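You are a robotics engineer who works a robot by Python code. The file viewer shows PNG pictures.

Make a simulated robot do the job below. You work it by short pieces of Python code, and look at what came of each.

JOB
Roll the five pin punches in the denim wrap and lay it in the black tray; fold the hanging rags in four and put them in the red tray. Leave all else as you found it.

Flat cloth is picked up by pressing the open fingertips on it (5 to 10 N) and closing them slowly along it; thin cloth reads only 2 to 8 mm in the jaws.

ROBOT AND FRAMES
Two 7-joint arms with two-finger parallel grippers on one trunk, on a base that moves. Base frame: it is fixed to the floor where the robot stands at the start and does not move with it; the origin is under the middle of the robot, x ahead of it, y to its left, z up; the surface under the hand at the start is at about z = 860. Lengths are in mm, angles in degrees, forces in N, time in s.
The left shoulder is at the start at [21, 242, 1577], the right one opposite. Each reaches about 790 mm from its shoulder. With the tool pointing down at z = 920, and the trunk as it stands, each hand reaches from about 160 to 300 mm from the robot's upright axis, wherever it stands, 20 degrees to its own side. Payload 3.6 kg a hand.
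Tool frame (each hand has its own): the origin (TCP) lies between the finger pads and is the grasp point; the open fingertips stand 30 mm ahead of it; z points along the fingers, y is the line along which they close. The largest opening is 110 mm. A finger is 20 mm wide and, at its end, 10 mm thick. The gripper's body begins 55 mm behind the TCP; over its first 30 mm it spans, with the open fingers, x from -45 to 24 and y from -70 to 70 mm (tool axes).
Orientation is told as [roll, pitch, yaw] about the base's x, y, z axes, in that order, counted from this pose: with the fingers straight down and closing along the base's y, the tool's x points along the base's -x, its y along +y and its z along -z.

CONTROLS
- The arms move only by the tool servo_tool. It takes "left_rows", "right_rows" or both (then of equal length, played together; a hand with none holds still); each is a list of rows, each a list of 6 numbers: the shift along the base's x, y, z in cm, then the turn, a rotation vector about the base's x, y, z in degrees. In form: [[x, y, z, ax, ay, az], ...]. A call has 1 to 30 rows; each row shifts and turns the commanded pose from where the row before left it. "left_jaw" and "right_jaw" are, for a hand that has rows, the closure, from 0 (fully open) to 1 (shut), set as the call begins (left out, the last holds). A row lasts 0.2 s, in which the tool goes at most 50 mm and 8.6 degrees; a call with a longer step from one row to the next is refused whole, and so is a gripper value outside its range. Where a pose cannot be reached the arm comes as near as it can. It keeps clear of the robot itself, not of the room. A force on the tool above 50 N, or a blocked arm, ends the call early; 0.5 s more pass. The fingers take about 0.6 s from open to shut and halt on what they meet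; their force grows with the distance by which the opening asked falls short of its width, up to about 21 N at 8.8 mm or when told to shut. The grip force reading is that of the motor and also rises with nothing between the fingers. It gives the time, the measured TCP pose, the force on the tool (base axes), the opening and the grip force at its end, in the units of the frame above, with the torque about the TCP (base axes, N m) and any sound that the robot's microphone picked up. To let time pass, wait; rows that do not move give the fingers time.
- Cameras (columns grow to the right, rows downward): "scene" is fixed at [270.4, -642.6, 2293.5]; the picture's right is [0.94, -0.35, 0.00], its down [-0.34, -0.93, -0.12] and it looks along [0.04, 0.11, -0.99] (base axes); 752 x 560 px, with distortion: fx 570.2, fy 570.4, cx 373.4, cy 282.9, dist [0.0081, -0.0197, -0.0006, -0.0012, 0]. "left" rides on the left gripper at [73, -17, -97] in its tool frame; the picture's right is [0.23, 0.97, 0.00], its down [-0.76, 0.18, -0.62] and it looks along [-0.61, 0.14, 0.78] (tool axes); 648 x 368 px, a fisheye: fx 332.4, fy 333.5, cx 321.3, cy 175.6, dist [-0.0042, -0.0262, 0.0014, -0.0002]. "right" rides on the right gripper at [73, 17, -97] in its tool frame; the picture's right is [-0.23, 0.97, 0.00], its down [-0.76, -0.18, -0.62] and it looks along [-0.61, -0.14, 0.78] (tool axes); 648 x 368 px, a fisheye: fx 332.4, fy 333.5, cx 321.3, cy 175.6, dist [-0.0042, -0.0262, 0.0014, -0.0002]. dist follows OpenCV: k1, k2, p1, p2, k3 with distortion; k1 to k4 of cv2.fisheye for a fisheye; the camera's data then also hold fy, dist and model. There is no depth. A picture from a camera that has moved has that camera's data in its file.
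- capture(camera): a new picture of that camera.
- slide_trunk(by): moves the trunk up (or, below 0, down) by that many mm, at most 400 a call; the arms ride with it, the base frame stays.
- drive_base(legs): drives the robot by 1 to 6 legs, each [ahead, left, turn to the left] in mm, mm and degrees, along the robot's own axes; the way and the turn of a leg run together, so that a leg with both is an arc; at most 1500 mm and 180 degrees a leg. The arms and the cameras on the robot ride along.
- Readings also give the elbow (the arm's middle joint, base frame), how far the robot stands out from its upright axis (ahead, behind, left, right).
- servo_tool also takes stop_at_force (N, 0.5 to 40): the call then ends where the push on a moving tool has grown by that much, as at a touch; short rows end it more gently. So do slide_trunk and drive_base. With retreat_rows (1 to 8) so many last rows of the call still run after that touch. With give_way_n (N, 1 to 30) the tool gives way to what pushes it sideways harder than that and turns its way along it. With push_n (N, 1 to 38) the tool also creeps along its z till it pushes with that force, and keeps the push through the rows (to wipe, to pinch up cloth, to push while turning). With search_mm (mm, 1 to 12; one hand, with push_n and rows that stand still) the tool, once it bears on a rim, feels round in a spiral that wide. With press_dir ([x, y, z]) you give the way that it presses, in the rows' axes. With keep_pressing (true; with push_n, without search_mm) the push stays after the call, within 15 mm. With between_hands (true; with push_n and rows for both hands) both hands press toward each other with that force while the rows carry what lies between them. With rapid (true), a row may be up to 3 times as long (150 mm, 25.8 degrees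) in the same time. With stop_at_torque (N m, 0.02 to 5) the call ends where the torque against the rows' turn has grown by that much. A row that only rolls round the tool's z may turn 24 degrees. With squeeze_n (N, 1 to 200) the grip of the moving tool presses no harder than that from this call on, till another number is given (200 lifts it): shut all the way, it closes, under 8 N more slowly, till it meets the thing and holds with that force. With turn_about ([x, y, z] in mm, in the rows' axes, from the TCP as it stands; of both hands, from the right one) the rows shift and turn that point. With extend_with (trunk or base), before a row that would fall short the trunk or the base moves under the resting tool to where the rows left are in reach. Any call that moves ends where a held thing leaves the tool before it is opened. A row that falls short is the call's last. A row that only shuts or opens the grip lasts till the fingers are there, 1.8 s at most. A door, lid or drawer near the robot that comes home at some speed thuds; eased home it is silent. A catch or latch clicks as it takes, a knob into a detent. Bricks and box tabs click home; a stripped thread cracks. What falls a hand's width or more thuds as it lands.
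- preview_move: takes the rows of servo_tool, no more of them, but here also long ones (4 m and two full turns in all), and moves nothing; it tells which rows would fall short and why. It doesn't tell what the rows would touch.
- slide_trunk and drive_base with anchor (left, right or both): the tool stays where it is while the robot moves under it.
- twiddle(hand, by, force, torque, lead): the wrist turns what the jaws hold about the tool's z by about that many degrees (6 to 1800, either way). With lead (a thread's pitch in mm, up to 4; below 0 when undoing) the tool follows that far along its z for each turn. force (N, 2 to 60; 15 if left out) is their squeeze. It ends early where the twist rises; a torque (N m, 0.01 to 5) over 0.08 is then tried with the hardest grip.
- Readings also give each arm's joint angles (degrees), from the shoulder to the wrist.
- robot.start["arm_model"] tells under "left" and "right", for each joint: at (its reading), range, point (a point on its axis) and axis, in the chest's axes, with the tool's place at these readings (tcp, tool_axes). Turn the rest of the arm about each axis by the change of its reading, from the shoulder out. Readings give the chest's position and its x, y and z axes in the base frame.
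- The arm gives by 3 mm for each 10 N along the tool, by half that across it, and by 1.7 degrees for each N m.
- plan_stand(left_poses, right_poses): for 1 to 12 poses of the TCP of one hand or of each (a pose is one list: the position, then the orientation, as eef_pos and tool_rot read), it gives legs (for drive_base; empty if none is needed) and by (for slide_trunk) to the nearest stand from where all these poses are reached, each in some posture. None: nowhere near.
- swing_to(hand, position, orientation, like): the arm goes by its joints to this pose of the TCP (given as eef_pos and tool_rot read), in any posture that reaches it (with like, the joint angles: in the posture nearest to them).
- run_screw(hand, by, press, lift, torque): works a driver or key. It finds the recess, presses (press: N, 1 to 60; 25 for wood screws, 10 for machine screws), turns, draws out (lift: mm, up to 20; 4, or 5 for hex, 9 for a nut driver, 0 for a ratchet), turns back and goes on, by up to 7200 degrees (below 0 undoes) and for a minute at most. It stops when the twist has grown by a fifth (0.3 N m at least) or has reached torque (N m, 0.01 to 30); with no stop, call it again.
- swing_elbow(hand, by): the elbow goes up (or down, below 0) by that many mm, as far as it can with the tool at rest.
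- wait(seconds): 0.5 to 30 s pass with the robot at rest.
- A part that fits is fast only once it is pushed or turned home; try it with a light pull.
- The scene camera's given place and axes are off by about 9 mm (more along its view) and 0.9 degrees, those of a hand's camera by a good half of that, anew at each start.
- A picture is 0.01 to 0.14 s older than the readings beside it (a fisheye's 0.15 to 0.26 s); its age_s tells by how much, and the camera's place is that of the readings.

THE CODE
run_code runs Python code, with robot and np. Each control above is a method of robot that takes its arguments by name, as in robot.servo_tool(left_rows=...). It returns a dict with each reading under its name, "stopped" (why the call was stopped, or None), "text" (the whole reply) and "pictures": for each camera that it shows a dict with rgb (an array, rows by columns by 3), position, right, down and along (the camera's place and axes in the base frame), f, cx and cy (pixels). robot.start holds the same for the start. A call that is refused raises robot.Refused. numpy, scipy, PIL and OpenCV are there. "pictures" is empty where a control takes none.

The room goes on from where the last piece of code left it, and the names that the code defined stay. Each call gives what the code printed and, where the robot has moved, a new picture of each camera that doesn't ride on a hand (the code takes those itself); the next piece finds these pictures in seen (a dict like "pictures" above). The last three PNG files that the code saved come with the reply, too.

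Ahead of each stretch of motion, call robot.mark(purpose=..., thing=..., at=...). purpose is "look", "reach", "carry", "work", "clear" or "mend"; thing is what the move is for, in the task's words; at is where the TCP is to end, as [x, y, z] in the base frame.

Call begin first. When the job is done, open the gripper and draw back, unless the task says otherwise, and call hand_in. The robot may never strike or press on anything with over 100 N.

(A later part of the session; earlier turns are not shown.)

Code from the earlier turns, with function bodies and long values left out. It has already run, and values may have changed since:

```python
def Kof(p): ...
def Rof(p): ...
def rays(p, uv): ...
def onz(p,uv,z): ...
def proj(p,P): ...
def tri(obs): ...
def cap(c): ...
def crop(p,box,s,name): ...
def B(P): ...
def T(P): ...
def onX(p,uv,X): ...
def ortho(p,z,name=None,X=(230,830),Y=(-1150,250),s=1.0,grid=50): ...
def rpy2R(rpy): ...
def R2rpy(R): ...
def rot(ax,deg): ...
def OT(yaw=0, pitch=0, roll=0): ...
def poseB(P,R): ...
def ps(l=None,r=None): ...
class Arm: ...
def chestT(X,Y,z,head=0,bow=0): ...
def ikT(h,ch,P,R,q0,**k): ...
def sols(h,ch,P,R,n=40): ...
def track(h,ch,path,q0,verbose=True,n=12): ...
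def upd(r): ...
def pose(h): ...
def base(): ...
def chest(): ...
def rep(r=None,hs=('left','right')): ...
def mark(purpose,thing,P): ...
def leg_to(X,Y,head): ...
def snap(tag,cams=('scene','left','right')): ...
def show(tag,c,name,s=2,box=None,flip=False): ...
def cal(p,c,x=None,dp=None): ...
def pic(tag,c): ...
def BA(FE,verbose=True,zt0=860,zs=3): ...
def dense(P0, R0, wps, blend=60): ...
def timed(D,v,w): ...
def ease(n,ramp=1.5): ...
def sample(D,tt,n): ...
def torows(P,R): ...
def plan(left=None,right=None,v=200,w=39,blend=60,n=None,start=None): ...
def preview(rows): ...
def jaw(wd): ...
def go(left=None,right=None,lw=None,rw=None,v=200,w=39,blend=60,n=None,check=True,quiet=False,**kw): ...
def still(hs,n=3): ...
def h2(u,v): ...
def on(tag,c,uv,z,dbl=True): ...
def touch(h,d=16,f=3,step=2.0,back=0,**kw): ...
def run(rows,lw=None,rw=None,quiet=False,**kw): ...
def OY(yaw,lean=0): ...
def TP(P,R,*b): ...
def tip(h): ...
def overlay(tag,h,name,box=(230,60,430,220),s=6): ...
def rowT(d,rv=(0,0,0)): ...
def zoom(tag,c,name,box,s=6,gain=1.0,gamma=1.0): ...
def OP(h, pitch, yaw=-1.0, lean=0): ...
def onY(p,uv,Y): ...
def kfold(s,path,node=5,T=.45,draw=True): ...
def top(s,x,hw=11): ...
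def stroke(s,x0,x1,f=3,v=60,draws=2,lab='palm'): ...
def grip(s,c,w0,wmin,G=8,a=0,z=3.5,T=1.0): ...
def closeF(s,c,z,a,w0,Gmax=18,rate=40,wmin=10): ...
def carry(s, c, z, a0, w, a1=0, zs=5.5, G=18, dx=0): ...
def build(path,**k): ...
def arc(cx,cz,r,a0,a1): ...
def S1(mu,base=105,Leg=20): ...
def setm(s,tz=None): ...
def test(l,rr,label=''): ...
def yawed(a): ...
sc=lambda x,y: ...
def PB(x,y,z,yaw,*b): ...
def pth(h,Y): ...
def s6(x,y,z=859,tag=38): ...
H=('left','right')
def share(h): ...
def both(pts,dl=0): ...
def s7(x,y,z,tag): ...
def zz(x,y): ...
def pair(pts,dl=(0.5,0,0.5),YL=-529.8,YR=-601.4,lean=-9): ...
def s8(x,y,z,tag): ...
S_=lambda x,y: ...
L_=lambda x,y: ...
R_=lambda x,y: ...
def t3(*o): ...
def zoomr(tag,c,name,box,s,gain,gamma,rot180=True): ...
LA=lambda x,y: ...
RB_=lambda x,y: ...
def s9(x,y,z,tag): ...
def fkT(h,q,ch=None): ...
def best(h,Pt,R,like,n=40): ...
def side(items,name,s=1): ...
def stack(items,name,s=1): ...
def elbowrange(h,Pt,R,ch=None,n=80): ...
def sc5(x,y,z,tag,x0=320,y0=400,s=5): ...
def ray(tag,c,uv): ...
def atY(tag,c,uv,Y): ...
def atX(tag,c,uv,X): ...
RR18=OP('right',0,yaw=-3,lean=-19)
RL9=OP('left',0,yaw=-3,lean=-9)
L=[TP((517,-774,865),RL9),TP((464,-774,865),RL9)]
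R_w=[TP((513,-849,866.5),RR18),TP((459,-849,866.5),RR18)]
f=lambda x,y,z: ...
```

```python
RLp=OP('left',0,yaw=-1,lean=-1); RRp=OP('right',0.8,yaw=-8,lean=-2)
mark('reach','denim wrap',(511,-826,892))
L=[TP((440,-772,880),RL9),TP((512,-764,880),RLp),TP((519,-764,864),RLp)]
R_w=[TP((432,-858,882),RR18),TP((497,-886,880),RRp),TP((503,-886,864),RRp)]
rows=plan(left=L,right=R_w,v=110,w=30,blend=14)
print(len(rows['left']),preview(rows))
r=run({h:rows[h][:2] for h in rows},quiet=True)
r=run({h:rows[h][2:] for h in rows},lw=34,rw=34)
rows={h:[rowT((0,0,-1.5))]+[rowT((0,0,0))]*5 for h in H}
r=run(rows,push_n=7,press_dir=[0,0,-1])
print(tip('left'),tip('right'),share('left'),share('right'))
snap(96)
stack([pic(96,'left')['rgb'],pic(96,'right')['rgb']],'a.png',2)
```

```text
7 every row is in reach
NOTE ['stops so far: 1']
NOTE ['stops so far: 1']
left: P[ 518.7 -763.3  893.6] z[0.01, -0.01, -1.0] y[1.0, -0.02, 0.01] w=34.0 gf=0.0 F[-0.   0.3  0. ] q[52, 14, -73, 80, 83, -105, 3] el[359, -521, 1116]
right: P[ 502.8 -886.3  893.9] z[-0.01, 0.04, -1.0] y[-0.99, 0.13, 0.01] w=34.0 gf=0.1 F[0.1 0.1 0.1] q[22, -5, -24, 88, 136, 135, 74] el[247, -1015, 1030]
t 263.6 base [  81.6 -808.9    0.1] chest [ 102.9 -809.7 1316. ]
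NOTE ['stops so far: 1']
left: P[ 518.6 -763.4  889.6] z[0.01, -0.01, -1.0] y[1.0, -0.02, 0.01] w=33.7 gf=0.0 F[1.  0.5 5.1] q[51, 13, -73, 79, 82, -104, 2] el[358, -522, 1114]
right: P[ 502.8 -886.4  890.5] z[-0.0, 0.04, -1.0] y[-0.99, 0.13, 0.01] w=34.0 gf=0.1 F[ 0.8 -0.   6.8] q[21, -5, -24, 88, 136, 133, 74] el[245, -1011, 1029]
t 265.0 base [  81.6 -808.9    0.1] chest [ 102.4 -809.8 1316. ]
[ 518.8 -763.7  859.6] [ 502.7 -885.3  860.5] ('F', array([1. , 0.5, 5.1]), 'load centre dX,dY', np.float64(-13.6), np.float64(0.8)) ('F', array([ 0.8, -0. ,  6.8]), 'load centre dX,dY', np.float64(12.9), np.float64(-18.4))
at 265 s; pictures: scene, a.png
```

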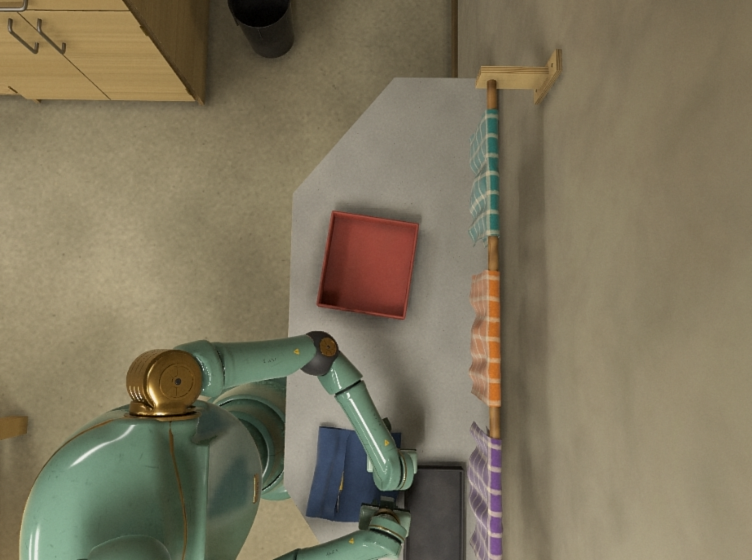

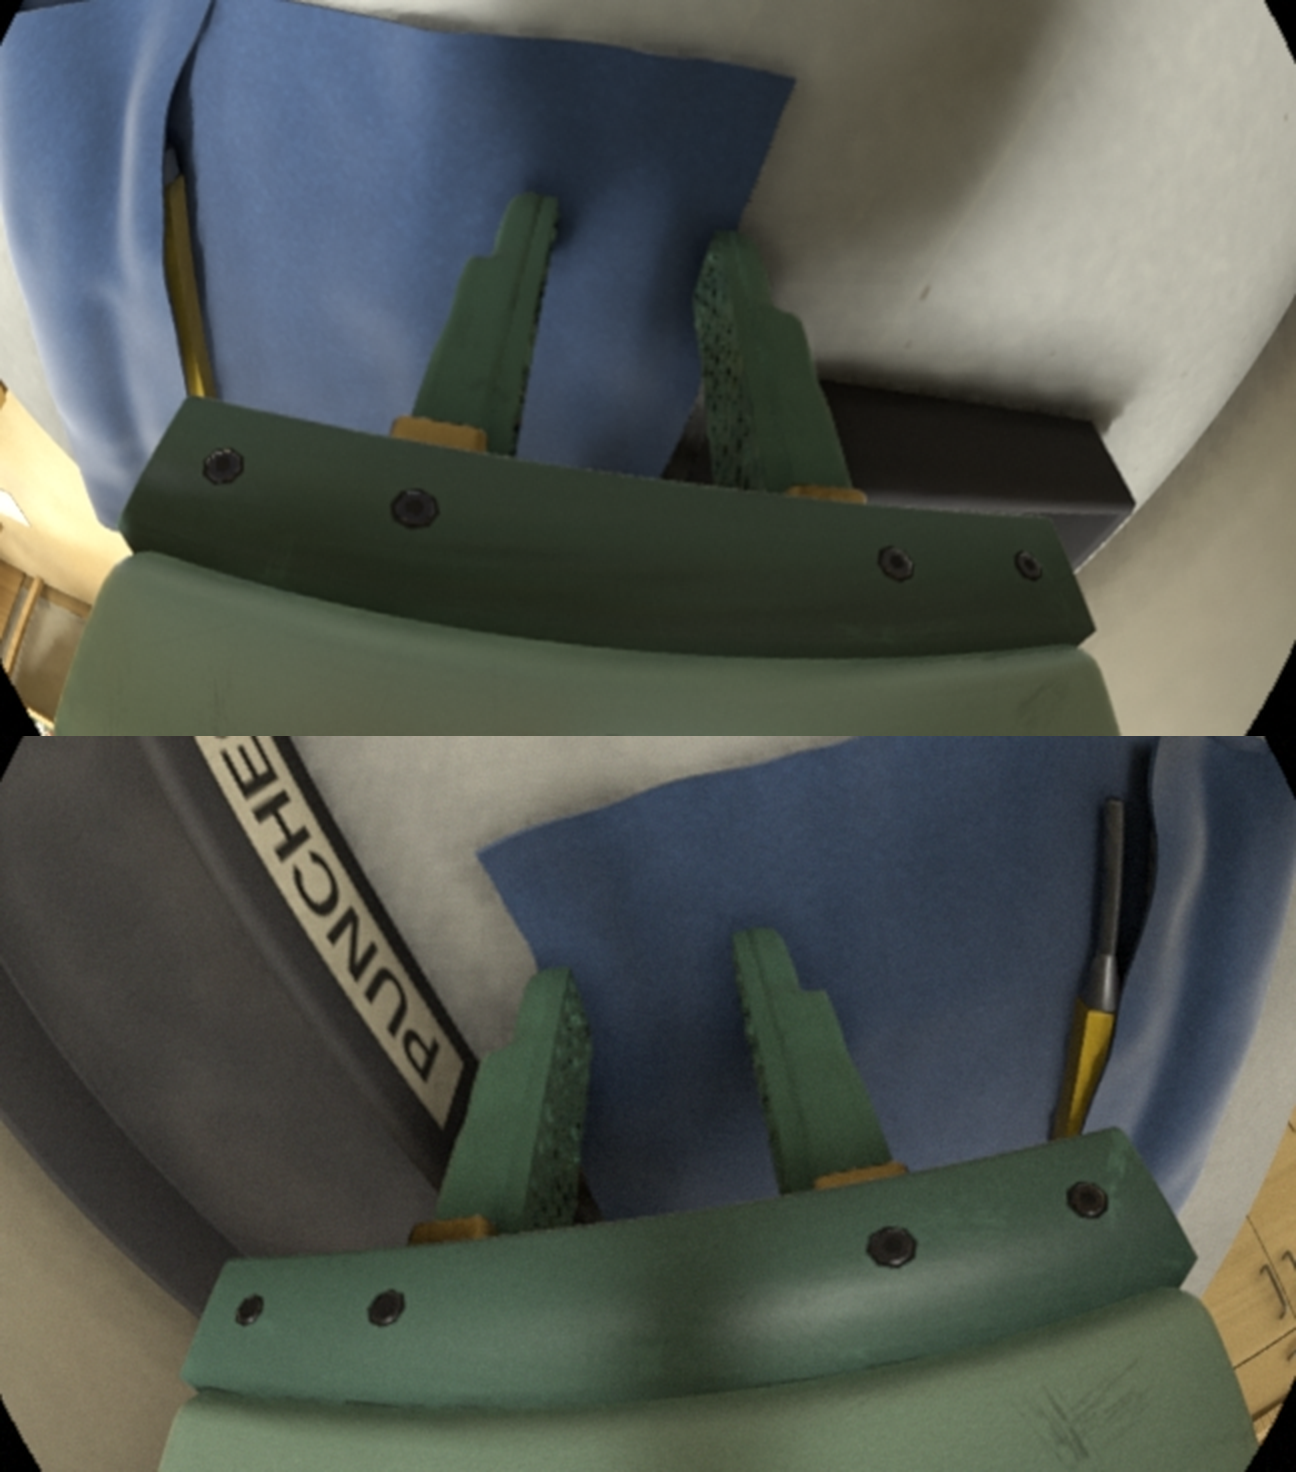

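```python
mark('work','denim wrap',(494,-825,890))
r=run({'left':[rowT((0,0,0),(0,0.7,0)),rowT((0,0,0))],'right':[rowT((0,0,0),(0,-0.3,0)),rowT((0,0,0))]},push_n=7,press_dir=[0,0,-1],quiet=True)
print(share('left'),share('right'))
for w in (23,12,0):
    r=run({'left':[rowT((-5.5,0,0)),rowT((0,0,0))],'right':[rowT((-5.5,0.7,0)),rowT((0,0,0))]},lw=w,rw=w,push_n=7,press_dir=[0,0,-1],quiet=(w>0))
print(tip('left'),tip('right'))
snap(97)
stack([pic(97,'left')['rgb'],pic(97,'right')['rgb']],'a.png',2)
```

```text
NOTE ['stops so far: 1']
('F', array([0.9, 0.2, 5. ]), 'load centre dX,dY', np.float64(14.1), np.float64(-6.6)) ('F', array([-0.8, -0.5,  8.7]), 'load centre dX,dY', np.float64(5.8), np.float64(-14.1))
NOTE ['stops so far: 1']
NOTE ['stops so far: 1']
NOTE ['stops so far: 1']
left: P[ 503.1 -763.9  889.5] z[-0.01, -0.01, -1.0] y[1.0, -0.02, -0.01] w=2.3 gf=20.9 F[0.  0.2 7.5] q[50, 15, -74, 83, 83, -106, 5] el[354, -516, 1111]
right: P[ 486.9 -884.4  890.4] z[-0.0, 0.04, -1.0] y[-0.99, 0.14, 0.01] w=3.3 gf=3.9 F[1.5 0.1 5.9] q[19, -4, -25, 91, 134, 135, 74] el[232, -1014, 1023]
t 267.8 base [  81.6 -808.9    0.1] chest [ 102.5 -809.8 1315.9]
[ 502.9 -764.2  859.5] [ 486.9 -883.3  860.4]
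at 268 s; pictures: scene, a.png
```

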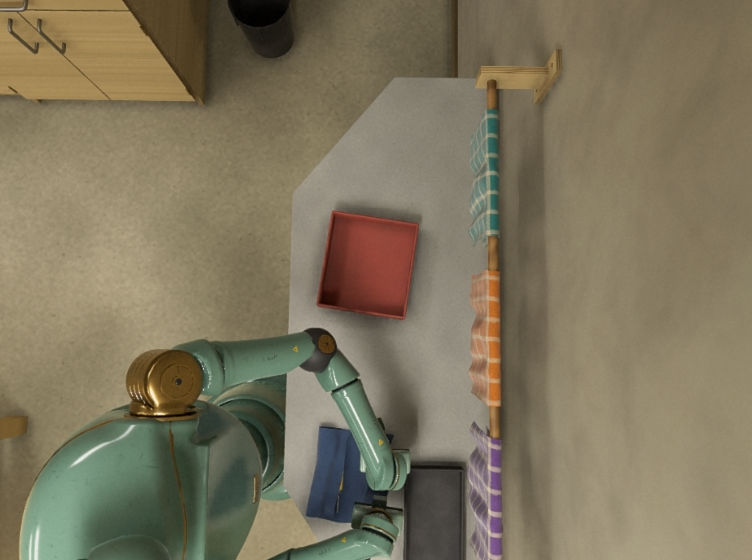

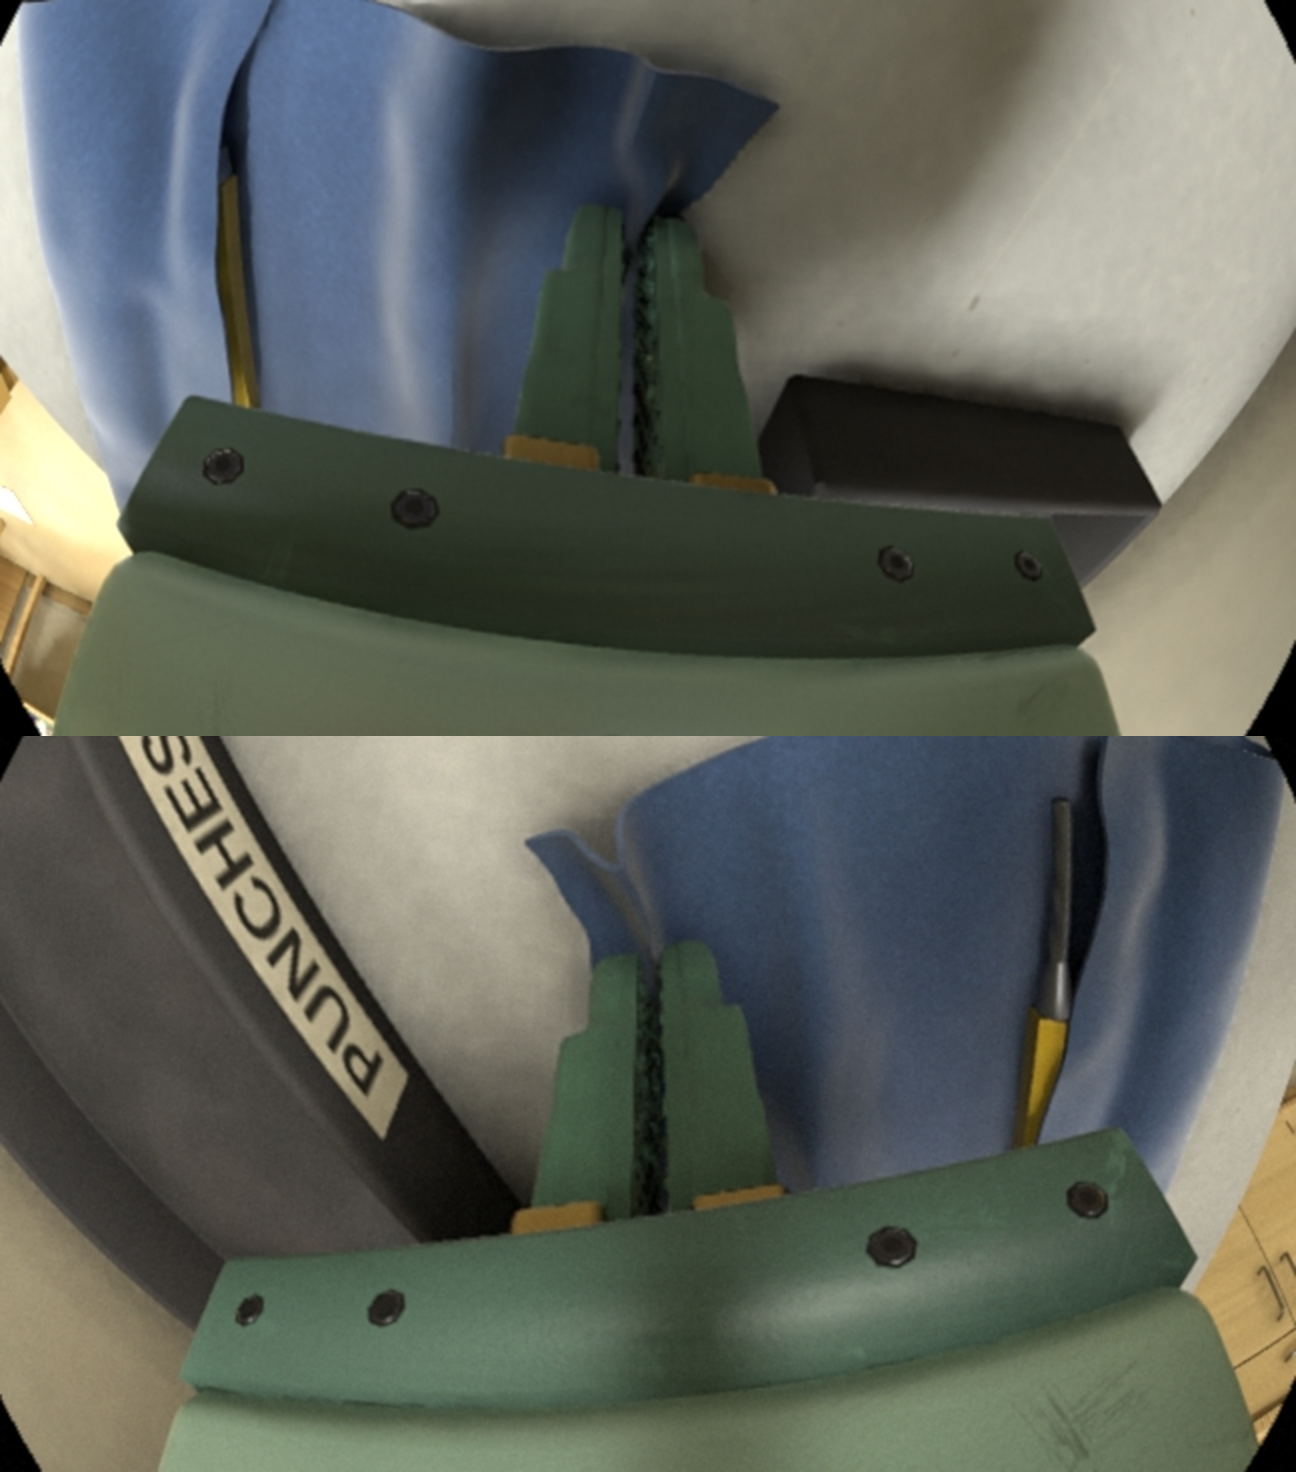

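```python
mark('work','denim wrap',(560,-822,935))
RRq=OP('right',0,yaw=-2,lean=-6); RLq=OP('left',0,yaw=-1,lean=-2)
L=[TP((506,-764,880),RLp),TP((535,-764,903),RLq),TP((570,-764,906),RLq)]
R_w=[TP((489,-884,880),RRp),TP((520,-884,903),RRq),TP((559,-884,906),RRq)]
rows=plan(left=L,right=R_w,v=50,blend=15)
print(len(rows['left']),preview(rows))
r=run(rows)
print(tip('left'),tip('right'))
snap(98)
stack([pic(98,'left')['rgb'],pic(98,'right')['rgb']],'a.png',2)
side([pic(t,'scene')['rgb'][400:560,290:450] for t in (97,98)],'c.png',5)
```

```text
11 every row is in reach
NOTE ['stops so far: 1']
left: P[ 569.  -762.4  933.5] z[-0.01, -0.04, -1.0] y[1.0, -0.01, -0.01] w=2.3 gf=21.4 F[-1.  -0.5 -0.3] q[58, 11, -69, 71, 89, -107, -3] el[381, -536, 1143]
right: P[ 557.6 -887.6  933.1] z[-0.0, 0.11, -0.99] y[-1.0, 0.03, 0.0] w=3.3 gf=3.8 F[-1.5  0.5  0.4] q[32, -5, -20, 80, 140, 136, 65] el[296, -1012, 1056]
t 270.4 base [  81.6 -808.9    0.1] chest [ 103.1 -809.9 1315.8]
[ 568.8 -763.6  903.5] [ 557.6 -884.4  903.3]
at 270 s; pictures: scene, a.png, c.png
```

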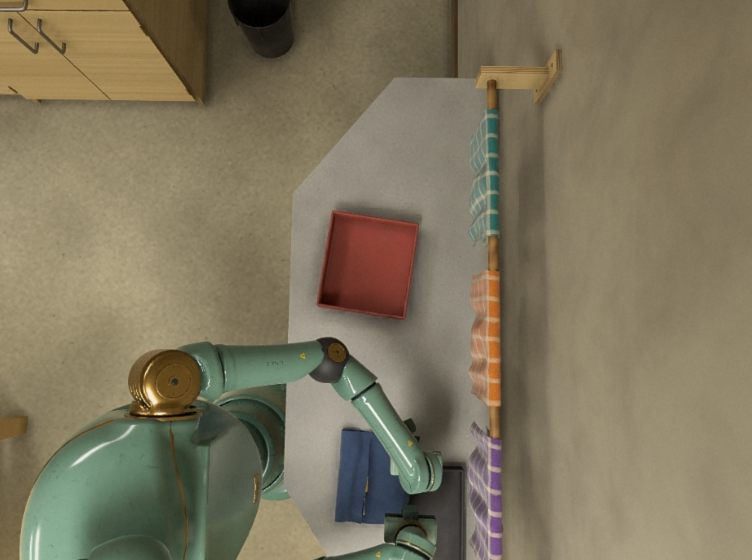

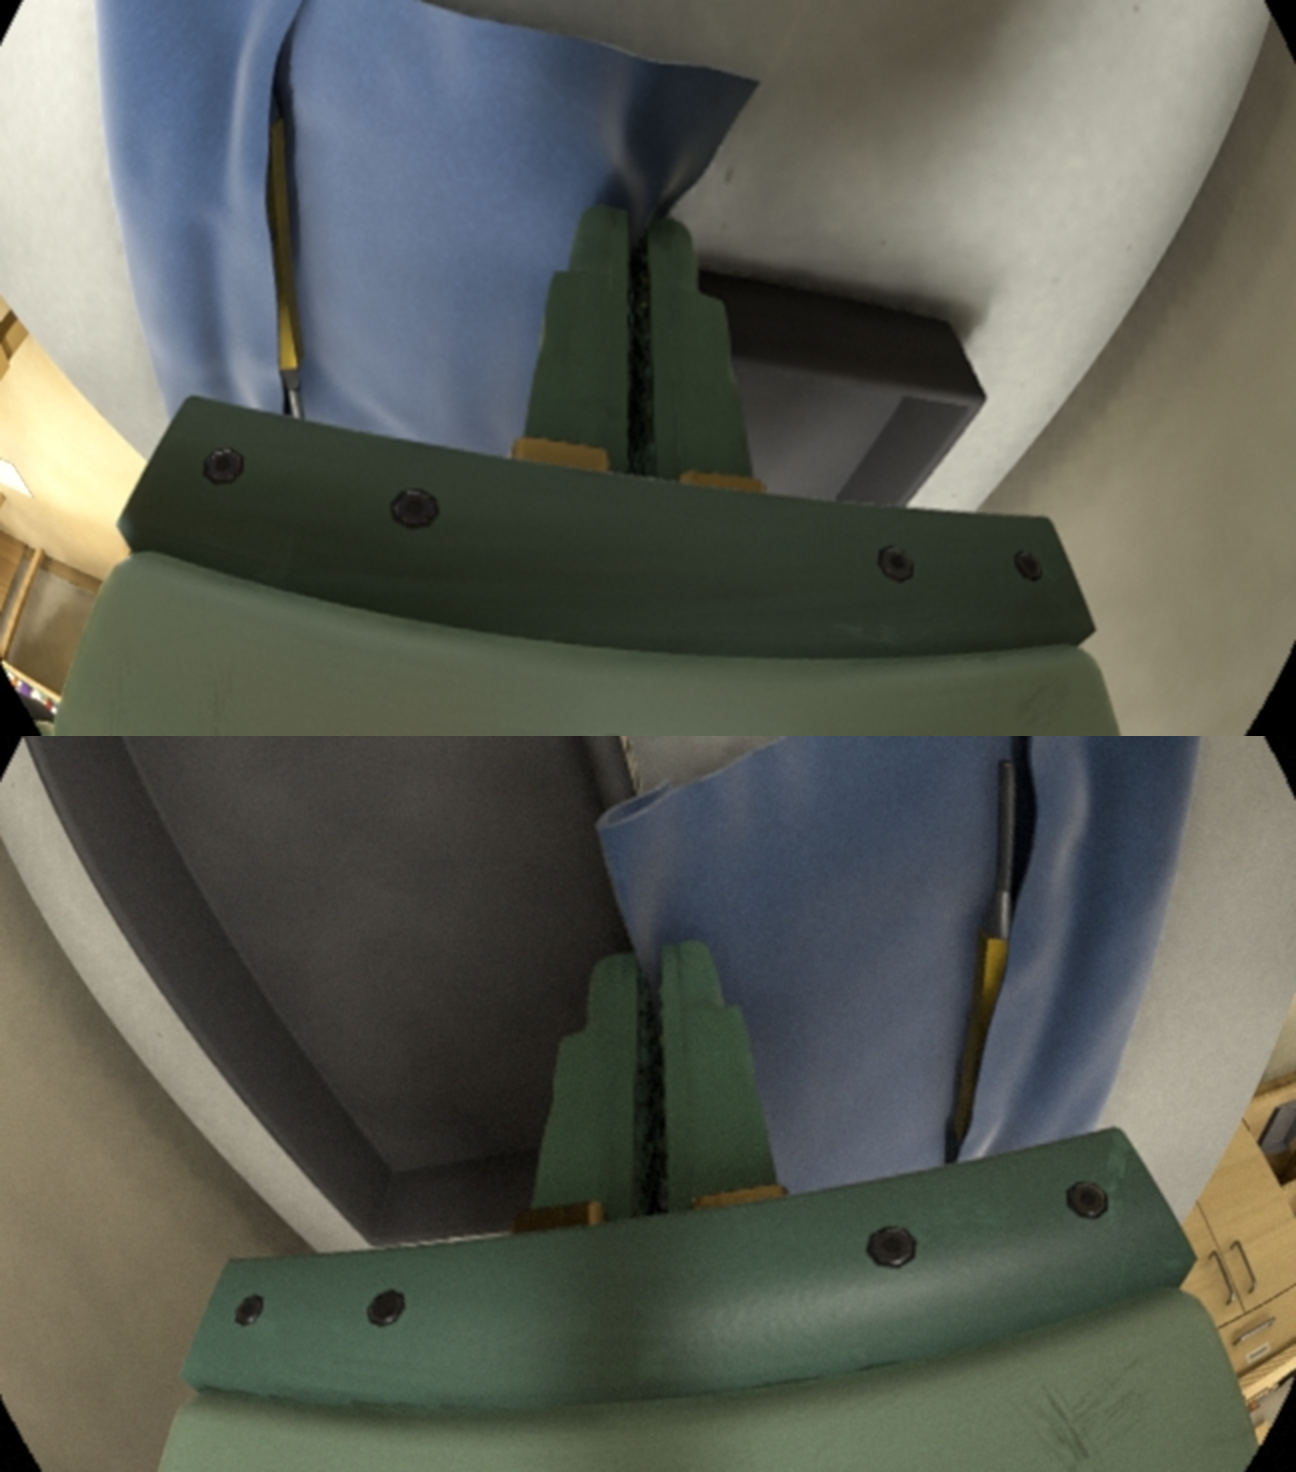

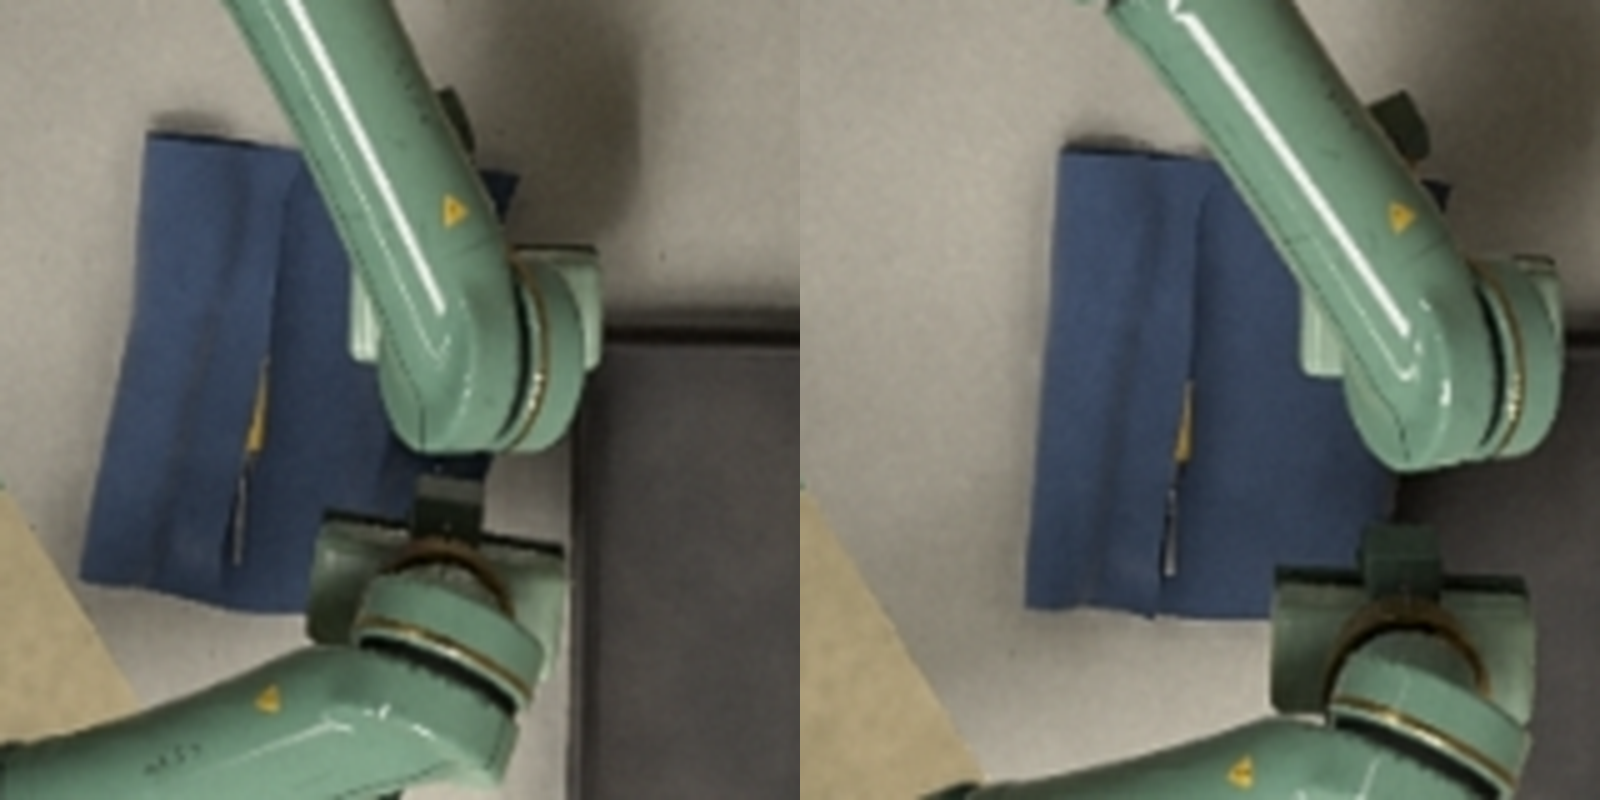

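```python
print('chest front',[on(98,'scene',[(2*258,2*490)],z)[0] for z in (1100,1200,1300)])
mark('work','denim wrap',(362,-822,905))
pts=[(545,934,0),(505,956,0),(462,959,2),(420,942,4),(388,912,6),(368,886,6)]
L=[TP((x,-766,z),OP('left',p,yaw=-2,lean=-2)) for x,z,p in pts]
R_w=[TP((x-7,-885,z-2),OP('right',p,yaw=-3,lean=-6)) for x,z,p in pts]
rows=plan(left=L,right=R_w,v=75,blend=25)
print(len(rows['left']),preview(rows))
r=run(rows)
print(tip('left'),tip('right'))
snap(99)
stack([pic(99,'left')['rgb'],pic(99,'right')['rgb']],'a.png',2)
side([pic(t,'scene')['rgb'][400:560,290:450] for t in (98,99)],'c.png',5)
```

```text
chest front [array([ 243.1, -796.7, 1100. ]), array([ 263.1, -772.2, 1200. ]), array([ 283.1, -747.7, 1300. ])]
18 every row is in reach
NOTE ['stops so far: 1']
left: P[ 370.9 -764.8  915.8] z[-0.1, -0.03, -0.99] y[0.99, -0.03, -0.1] w=2.3 gf=21.2 F[0.  0.2 0.3] q[48, 23, -82, 110, 91, -114, 29] el[334, -475, 1105]
right: P[ 364.6 -888.5  913.3] z[-0.1, 0.11, -0.99] y[-0.99, 0.06, 0.1] w=2.6 gf=2.6 F[ 1.   0.6 -0.2] q[8, 9, -36, 117, 136, 152, 74] el[170, -1083, 1007]
t 274.5 base [  81.6 -808.9    0.1] chest [ 103.  -810.  1316.4]
[ 367.8 -765.7  886. ] [ 361.8 -885.2  883.6]
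at 274 s; pictures: scene, a.png, c.png
```

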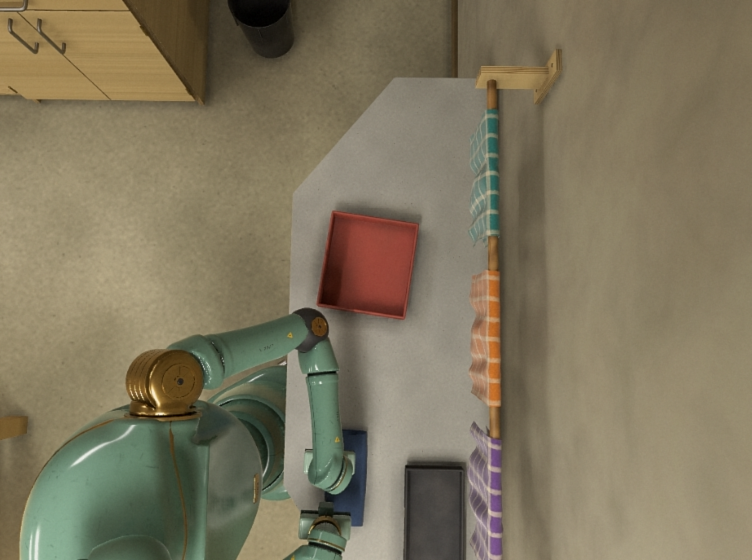

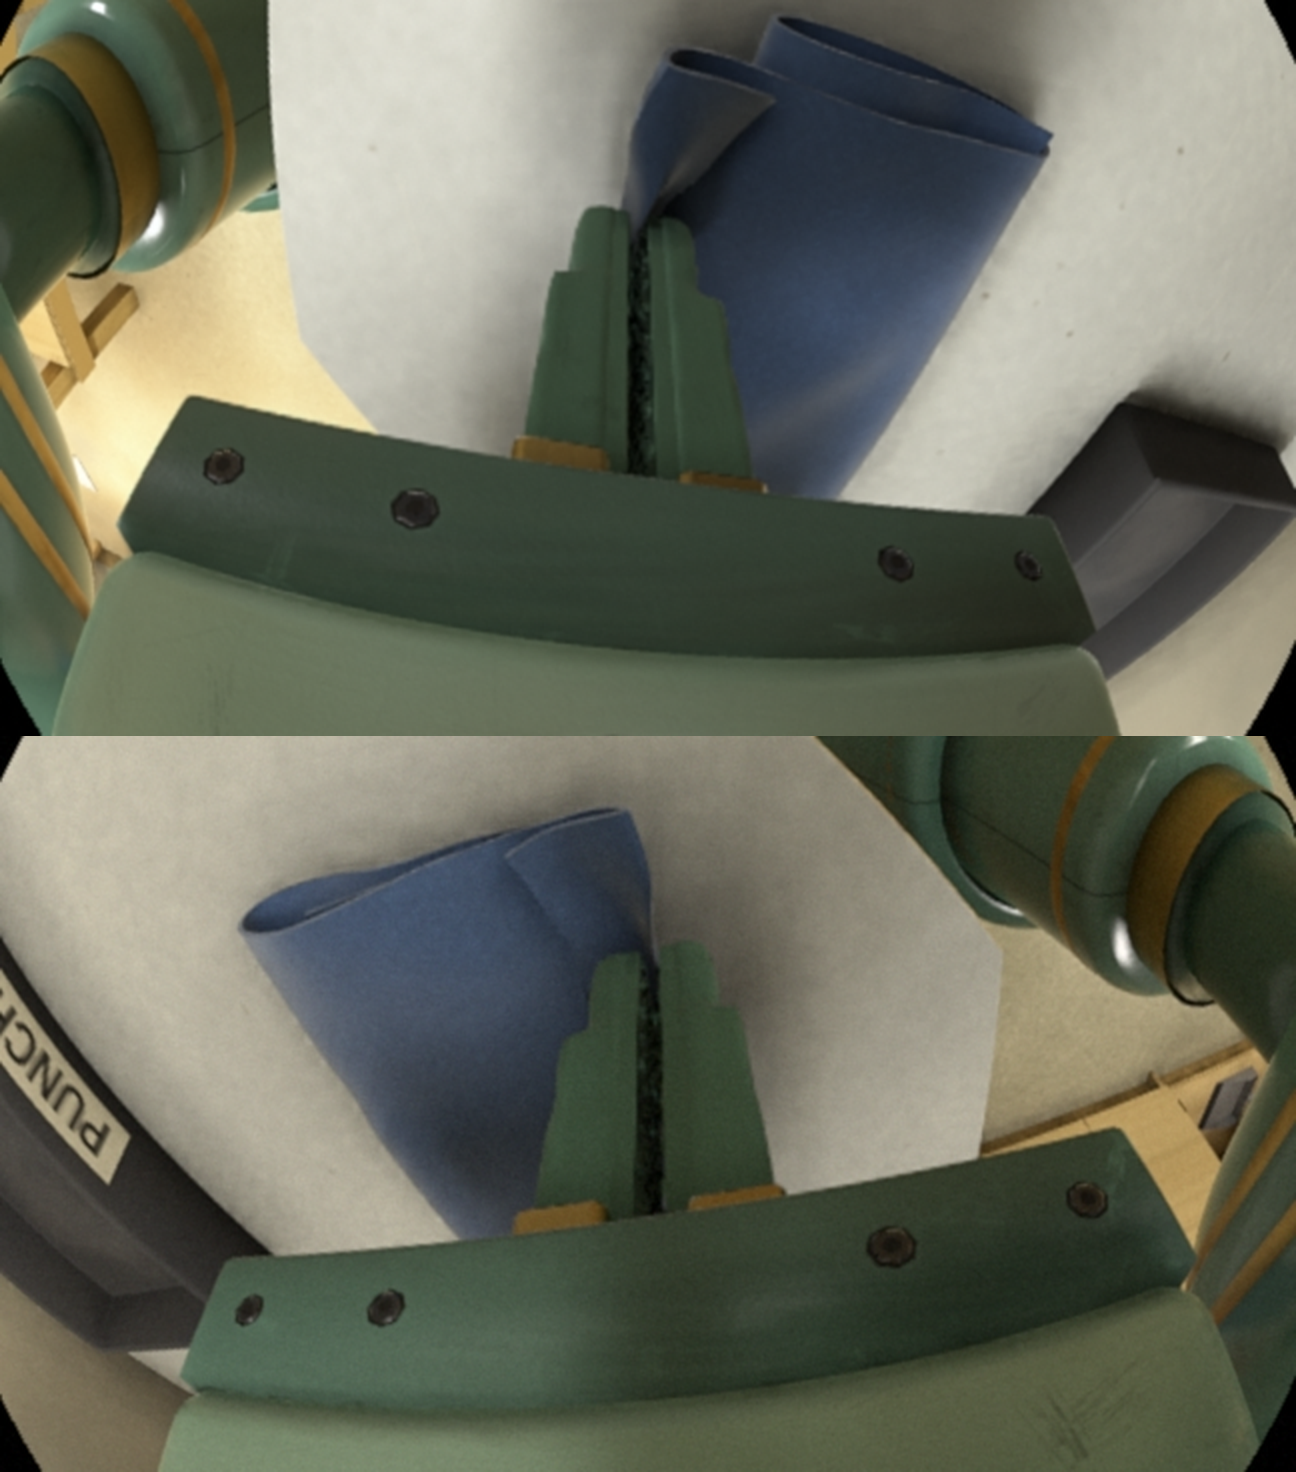

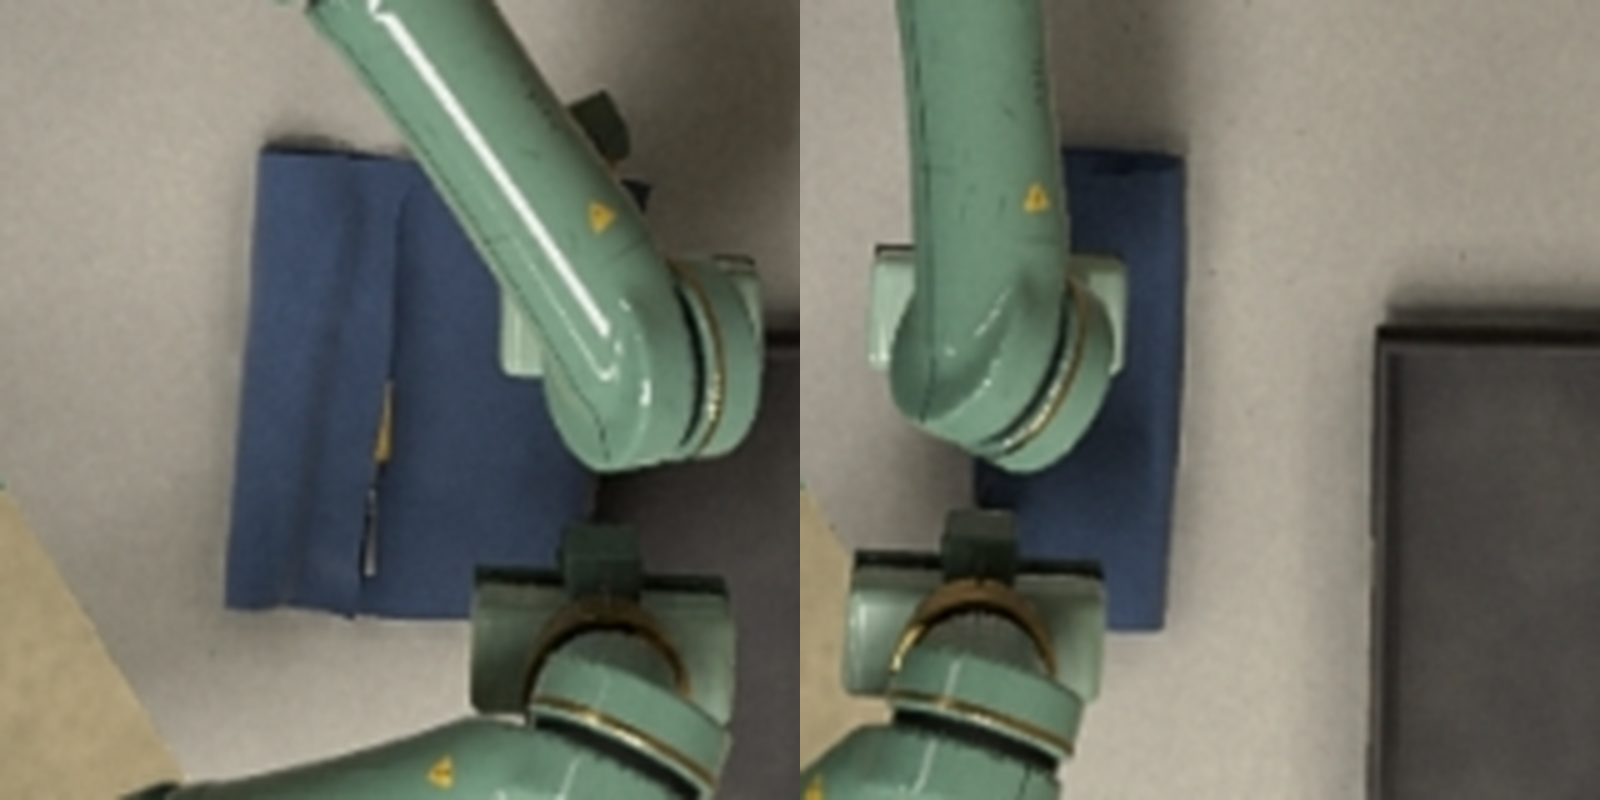

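```python
mark('work','denim wrap',(352,-825,900))
L=[TP((353,-766,871),OP('left',5,yaw=-2,lean=-2))]
R_w=[TP((348,-885,870),OP('right',5,yaw=-3,lean=-6))]
r=go(left=L,right=R_w,v=30)
snap(100)
mark('clear','denim wrap',(400,-815,950))
r=run({h:[rowT((-2,0,0)),rowT((-3,0,2)),rowT((-2,0,10))] for h in H},lw=34,rw=34,quiet=True)
RLc=OP('left',0,yaw=-3,lean=-9); RRc=OP('right',0,yaw=-3,lean=-12)
L=[TP((352,-767,915),OP('left',3,yaw=-2,lean=-4)),TP((420,-772,922),RLc)]
R_w=[TP((347,-880,915),OP('right',3,yaw=-3,lean=-8)),TP((415,-846,922),RRc)]
r=go(left=L,right=R_w,lw=92,rw=92,v=120,blend=20)
snap(101)
stack([pic(100,'left')['rgb'],pic(100,'right')['rgb']],'b.png',2)
stack([pic(101,'left')['rgb'],pic(101,'right')['rgb']],'a.png',2)
side([pic(t,'scene')['rgb'][400:560,290:450] for t in (100,101)],'c.png',5)
```

```text
NOTE ['stops so far: 1']
left: P[ 355.6 -765.5  900.7] z[-0.09, -0.03, -1.0] y[1.0, -0.04, -0.09] w=2.3 gf=20.7 F[0.1 0.1 0. ] q[45, 23, -84, 111, 86, -112, 29] el[324, -474, 1096]
right: P[ 350.5 -888.4  900.3] z[-0.09, 0.11, -0.99] y[-0.99, 0.05, 0.09] w=2.6 gf=2.7 F[0.6 0.3 0.3] q[3, 8, -35, 117, 136, 148, 74] el[145, -1076, 1004]
t 276.0 base [  81.6 -808.9    0.1] chest [ 102.9 -810.  1316.4]
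NOTE ['stops so far: 1']
NOTE ['stops so far: 1']
left: P[ 420.7 -768.1  951.9] z[-0.01, -0.16, -0.99] y[1.0, -0.05, -0.0] w=91.7 gf=0.1 F[0. 0. 0.] q[50, 25, -75, 111, 89, -109, 20] el[340, -462, 1117]
right: P[ 414.8 -852.5  950.8] z[0.01, 0.2, -0.98] y[-1.0, 0.05, 0.01] w=91.4 gf=0.0 F[-0.1  0.1  0. ] q[14, 2, -34, 114, 137, 150, 73] el[203, -1047, 1012]
t 279.4 base [  81.6 -808.9    0.1] chest [ 103.1 -810.2 1316. ]
at 279 s; pictures: scene, b.png, a.png, c.png
```

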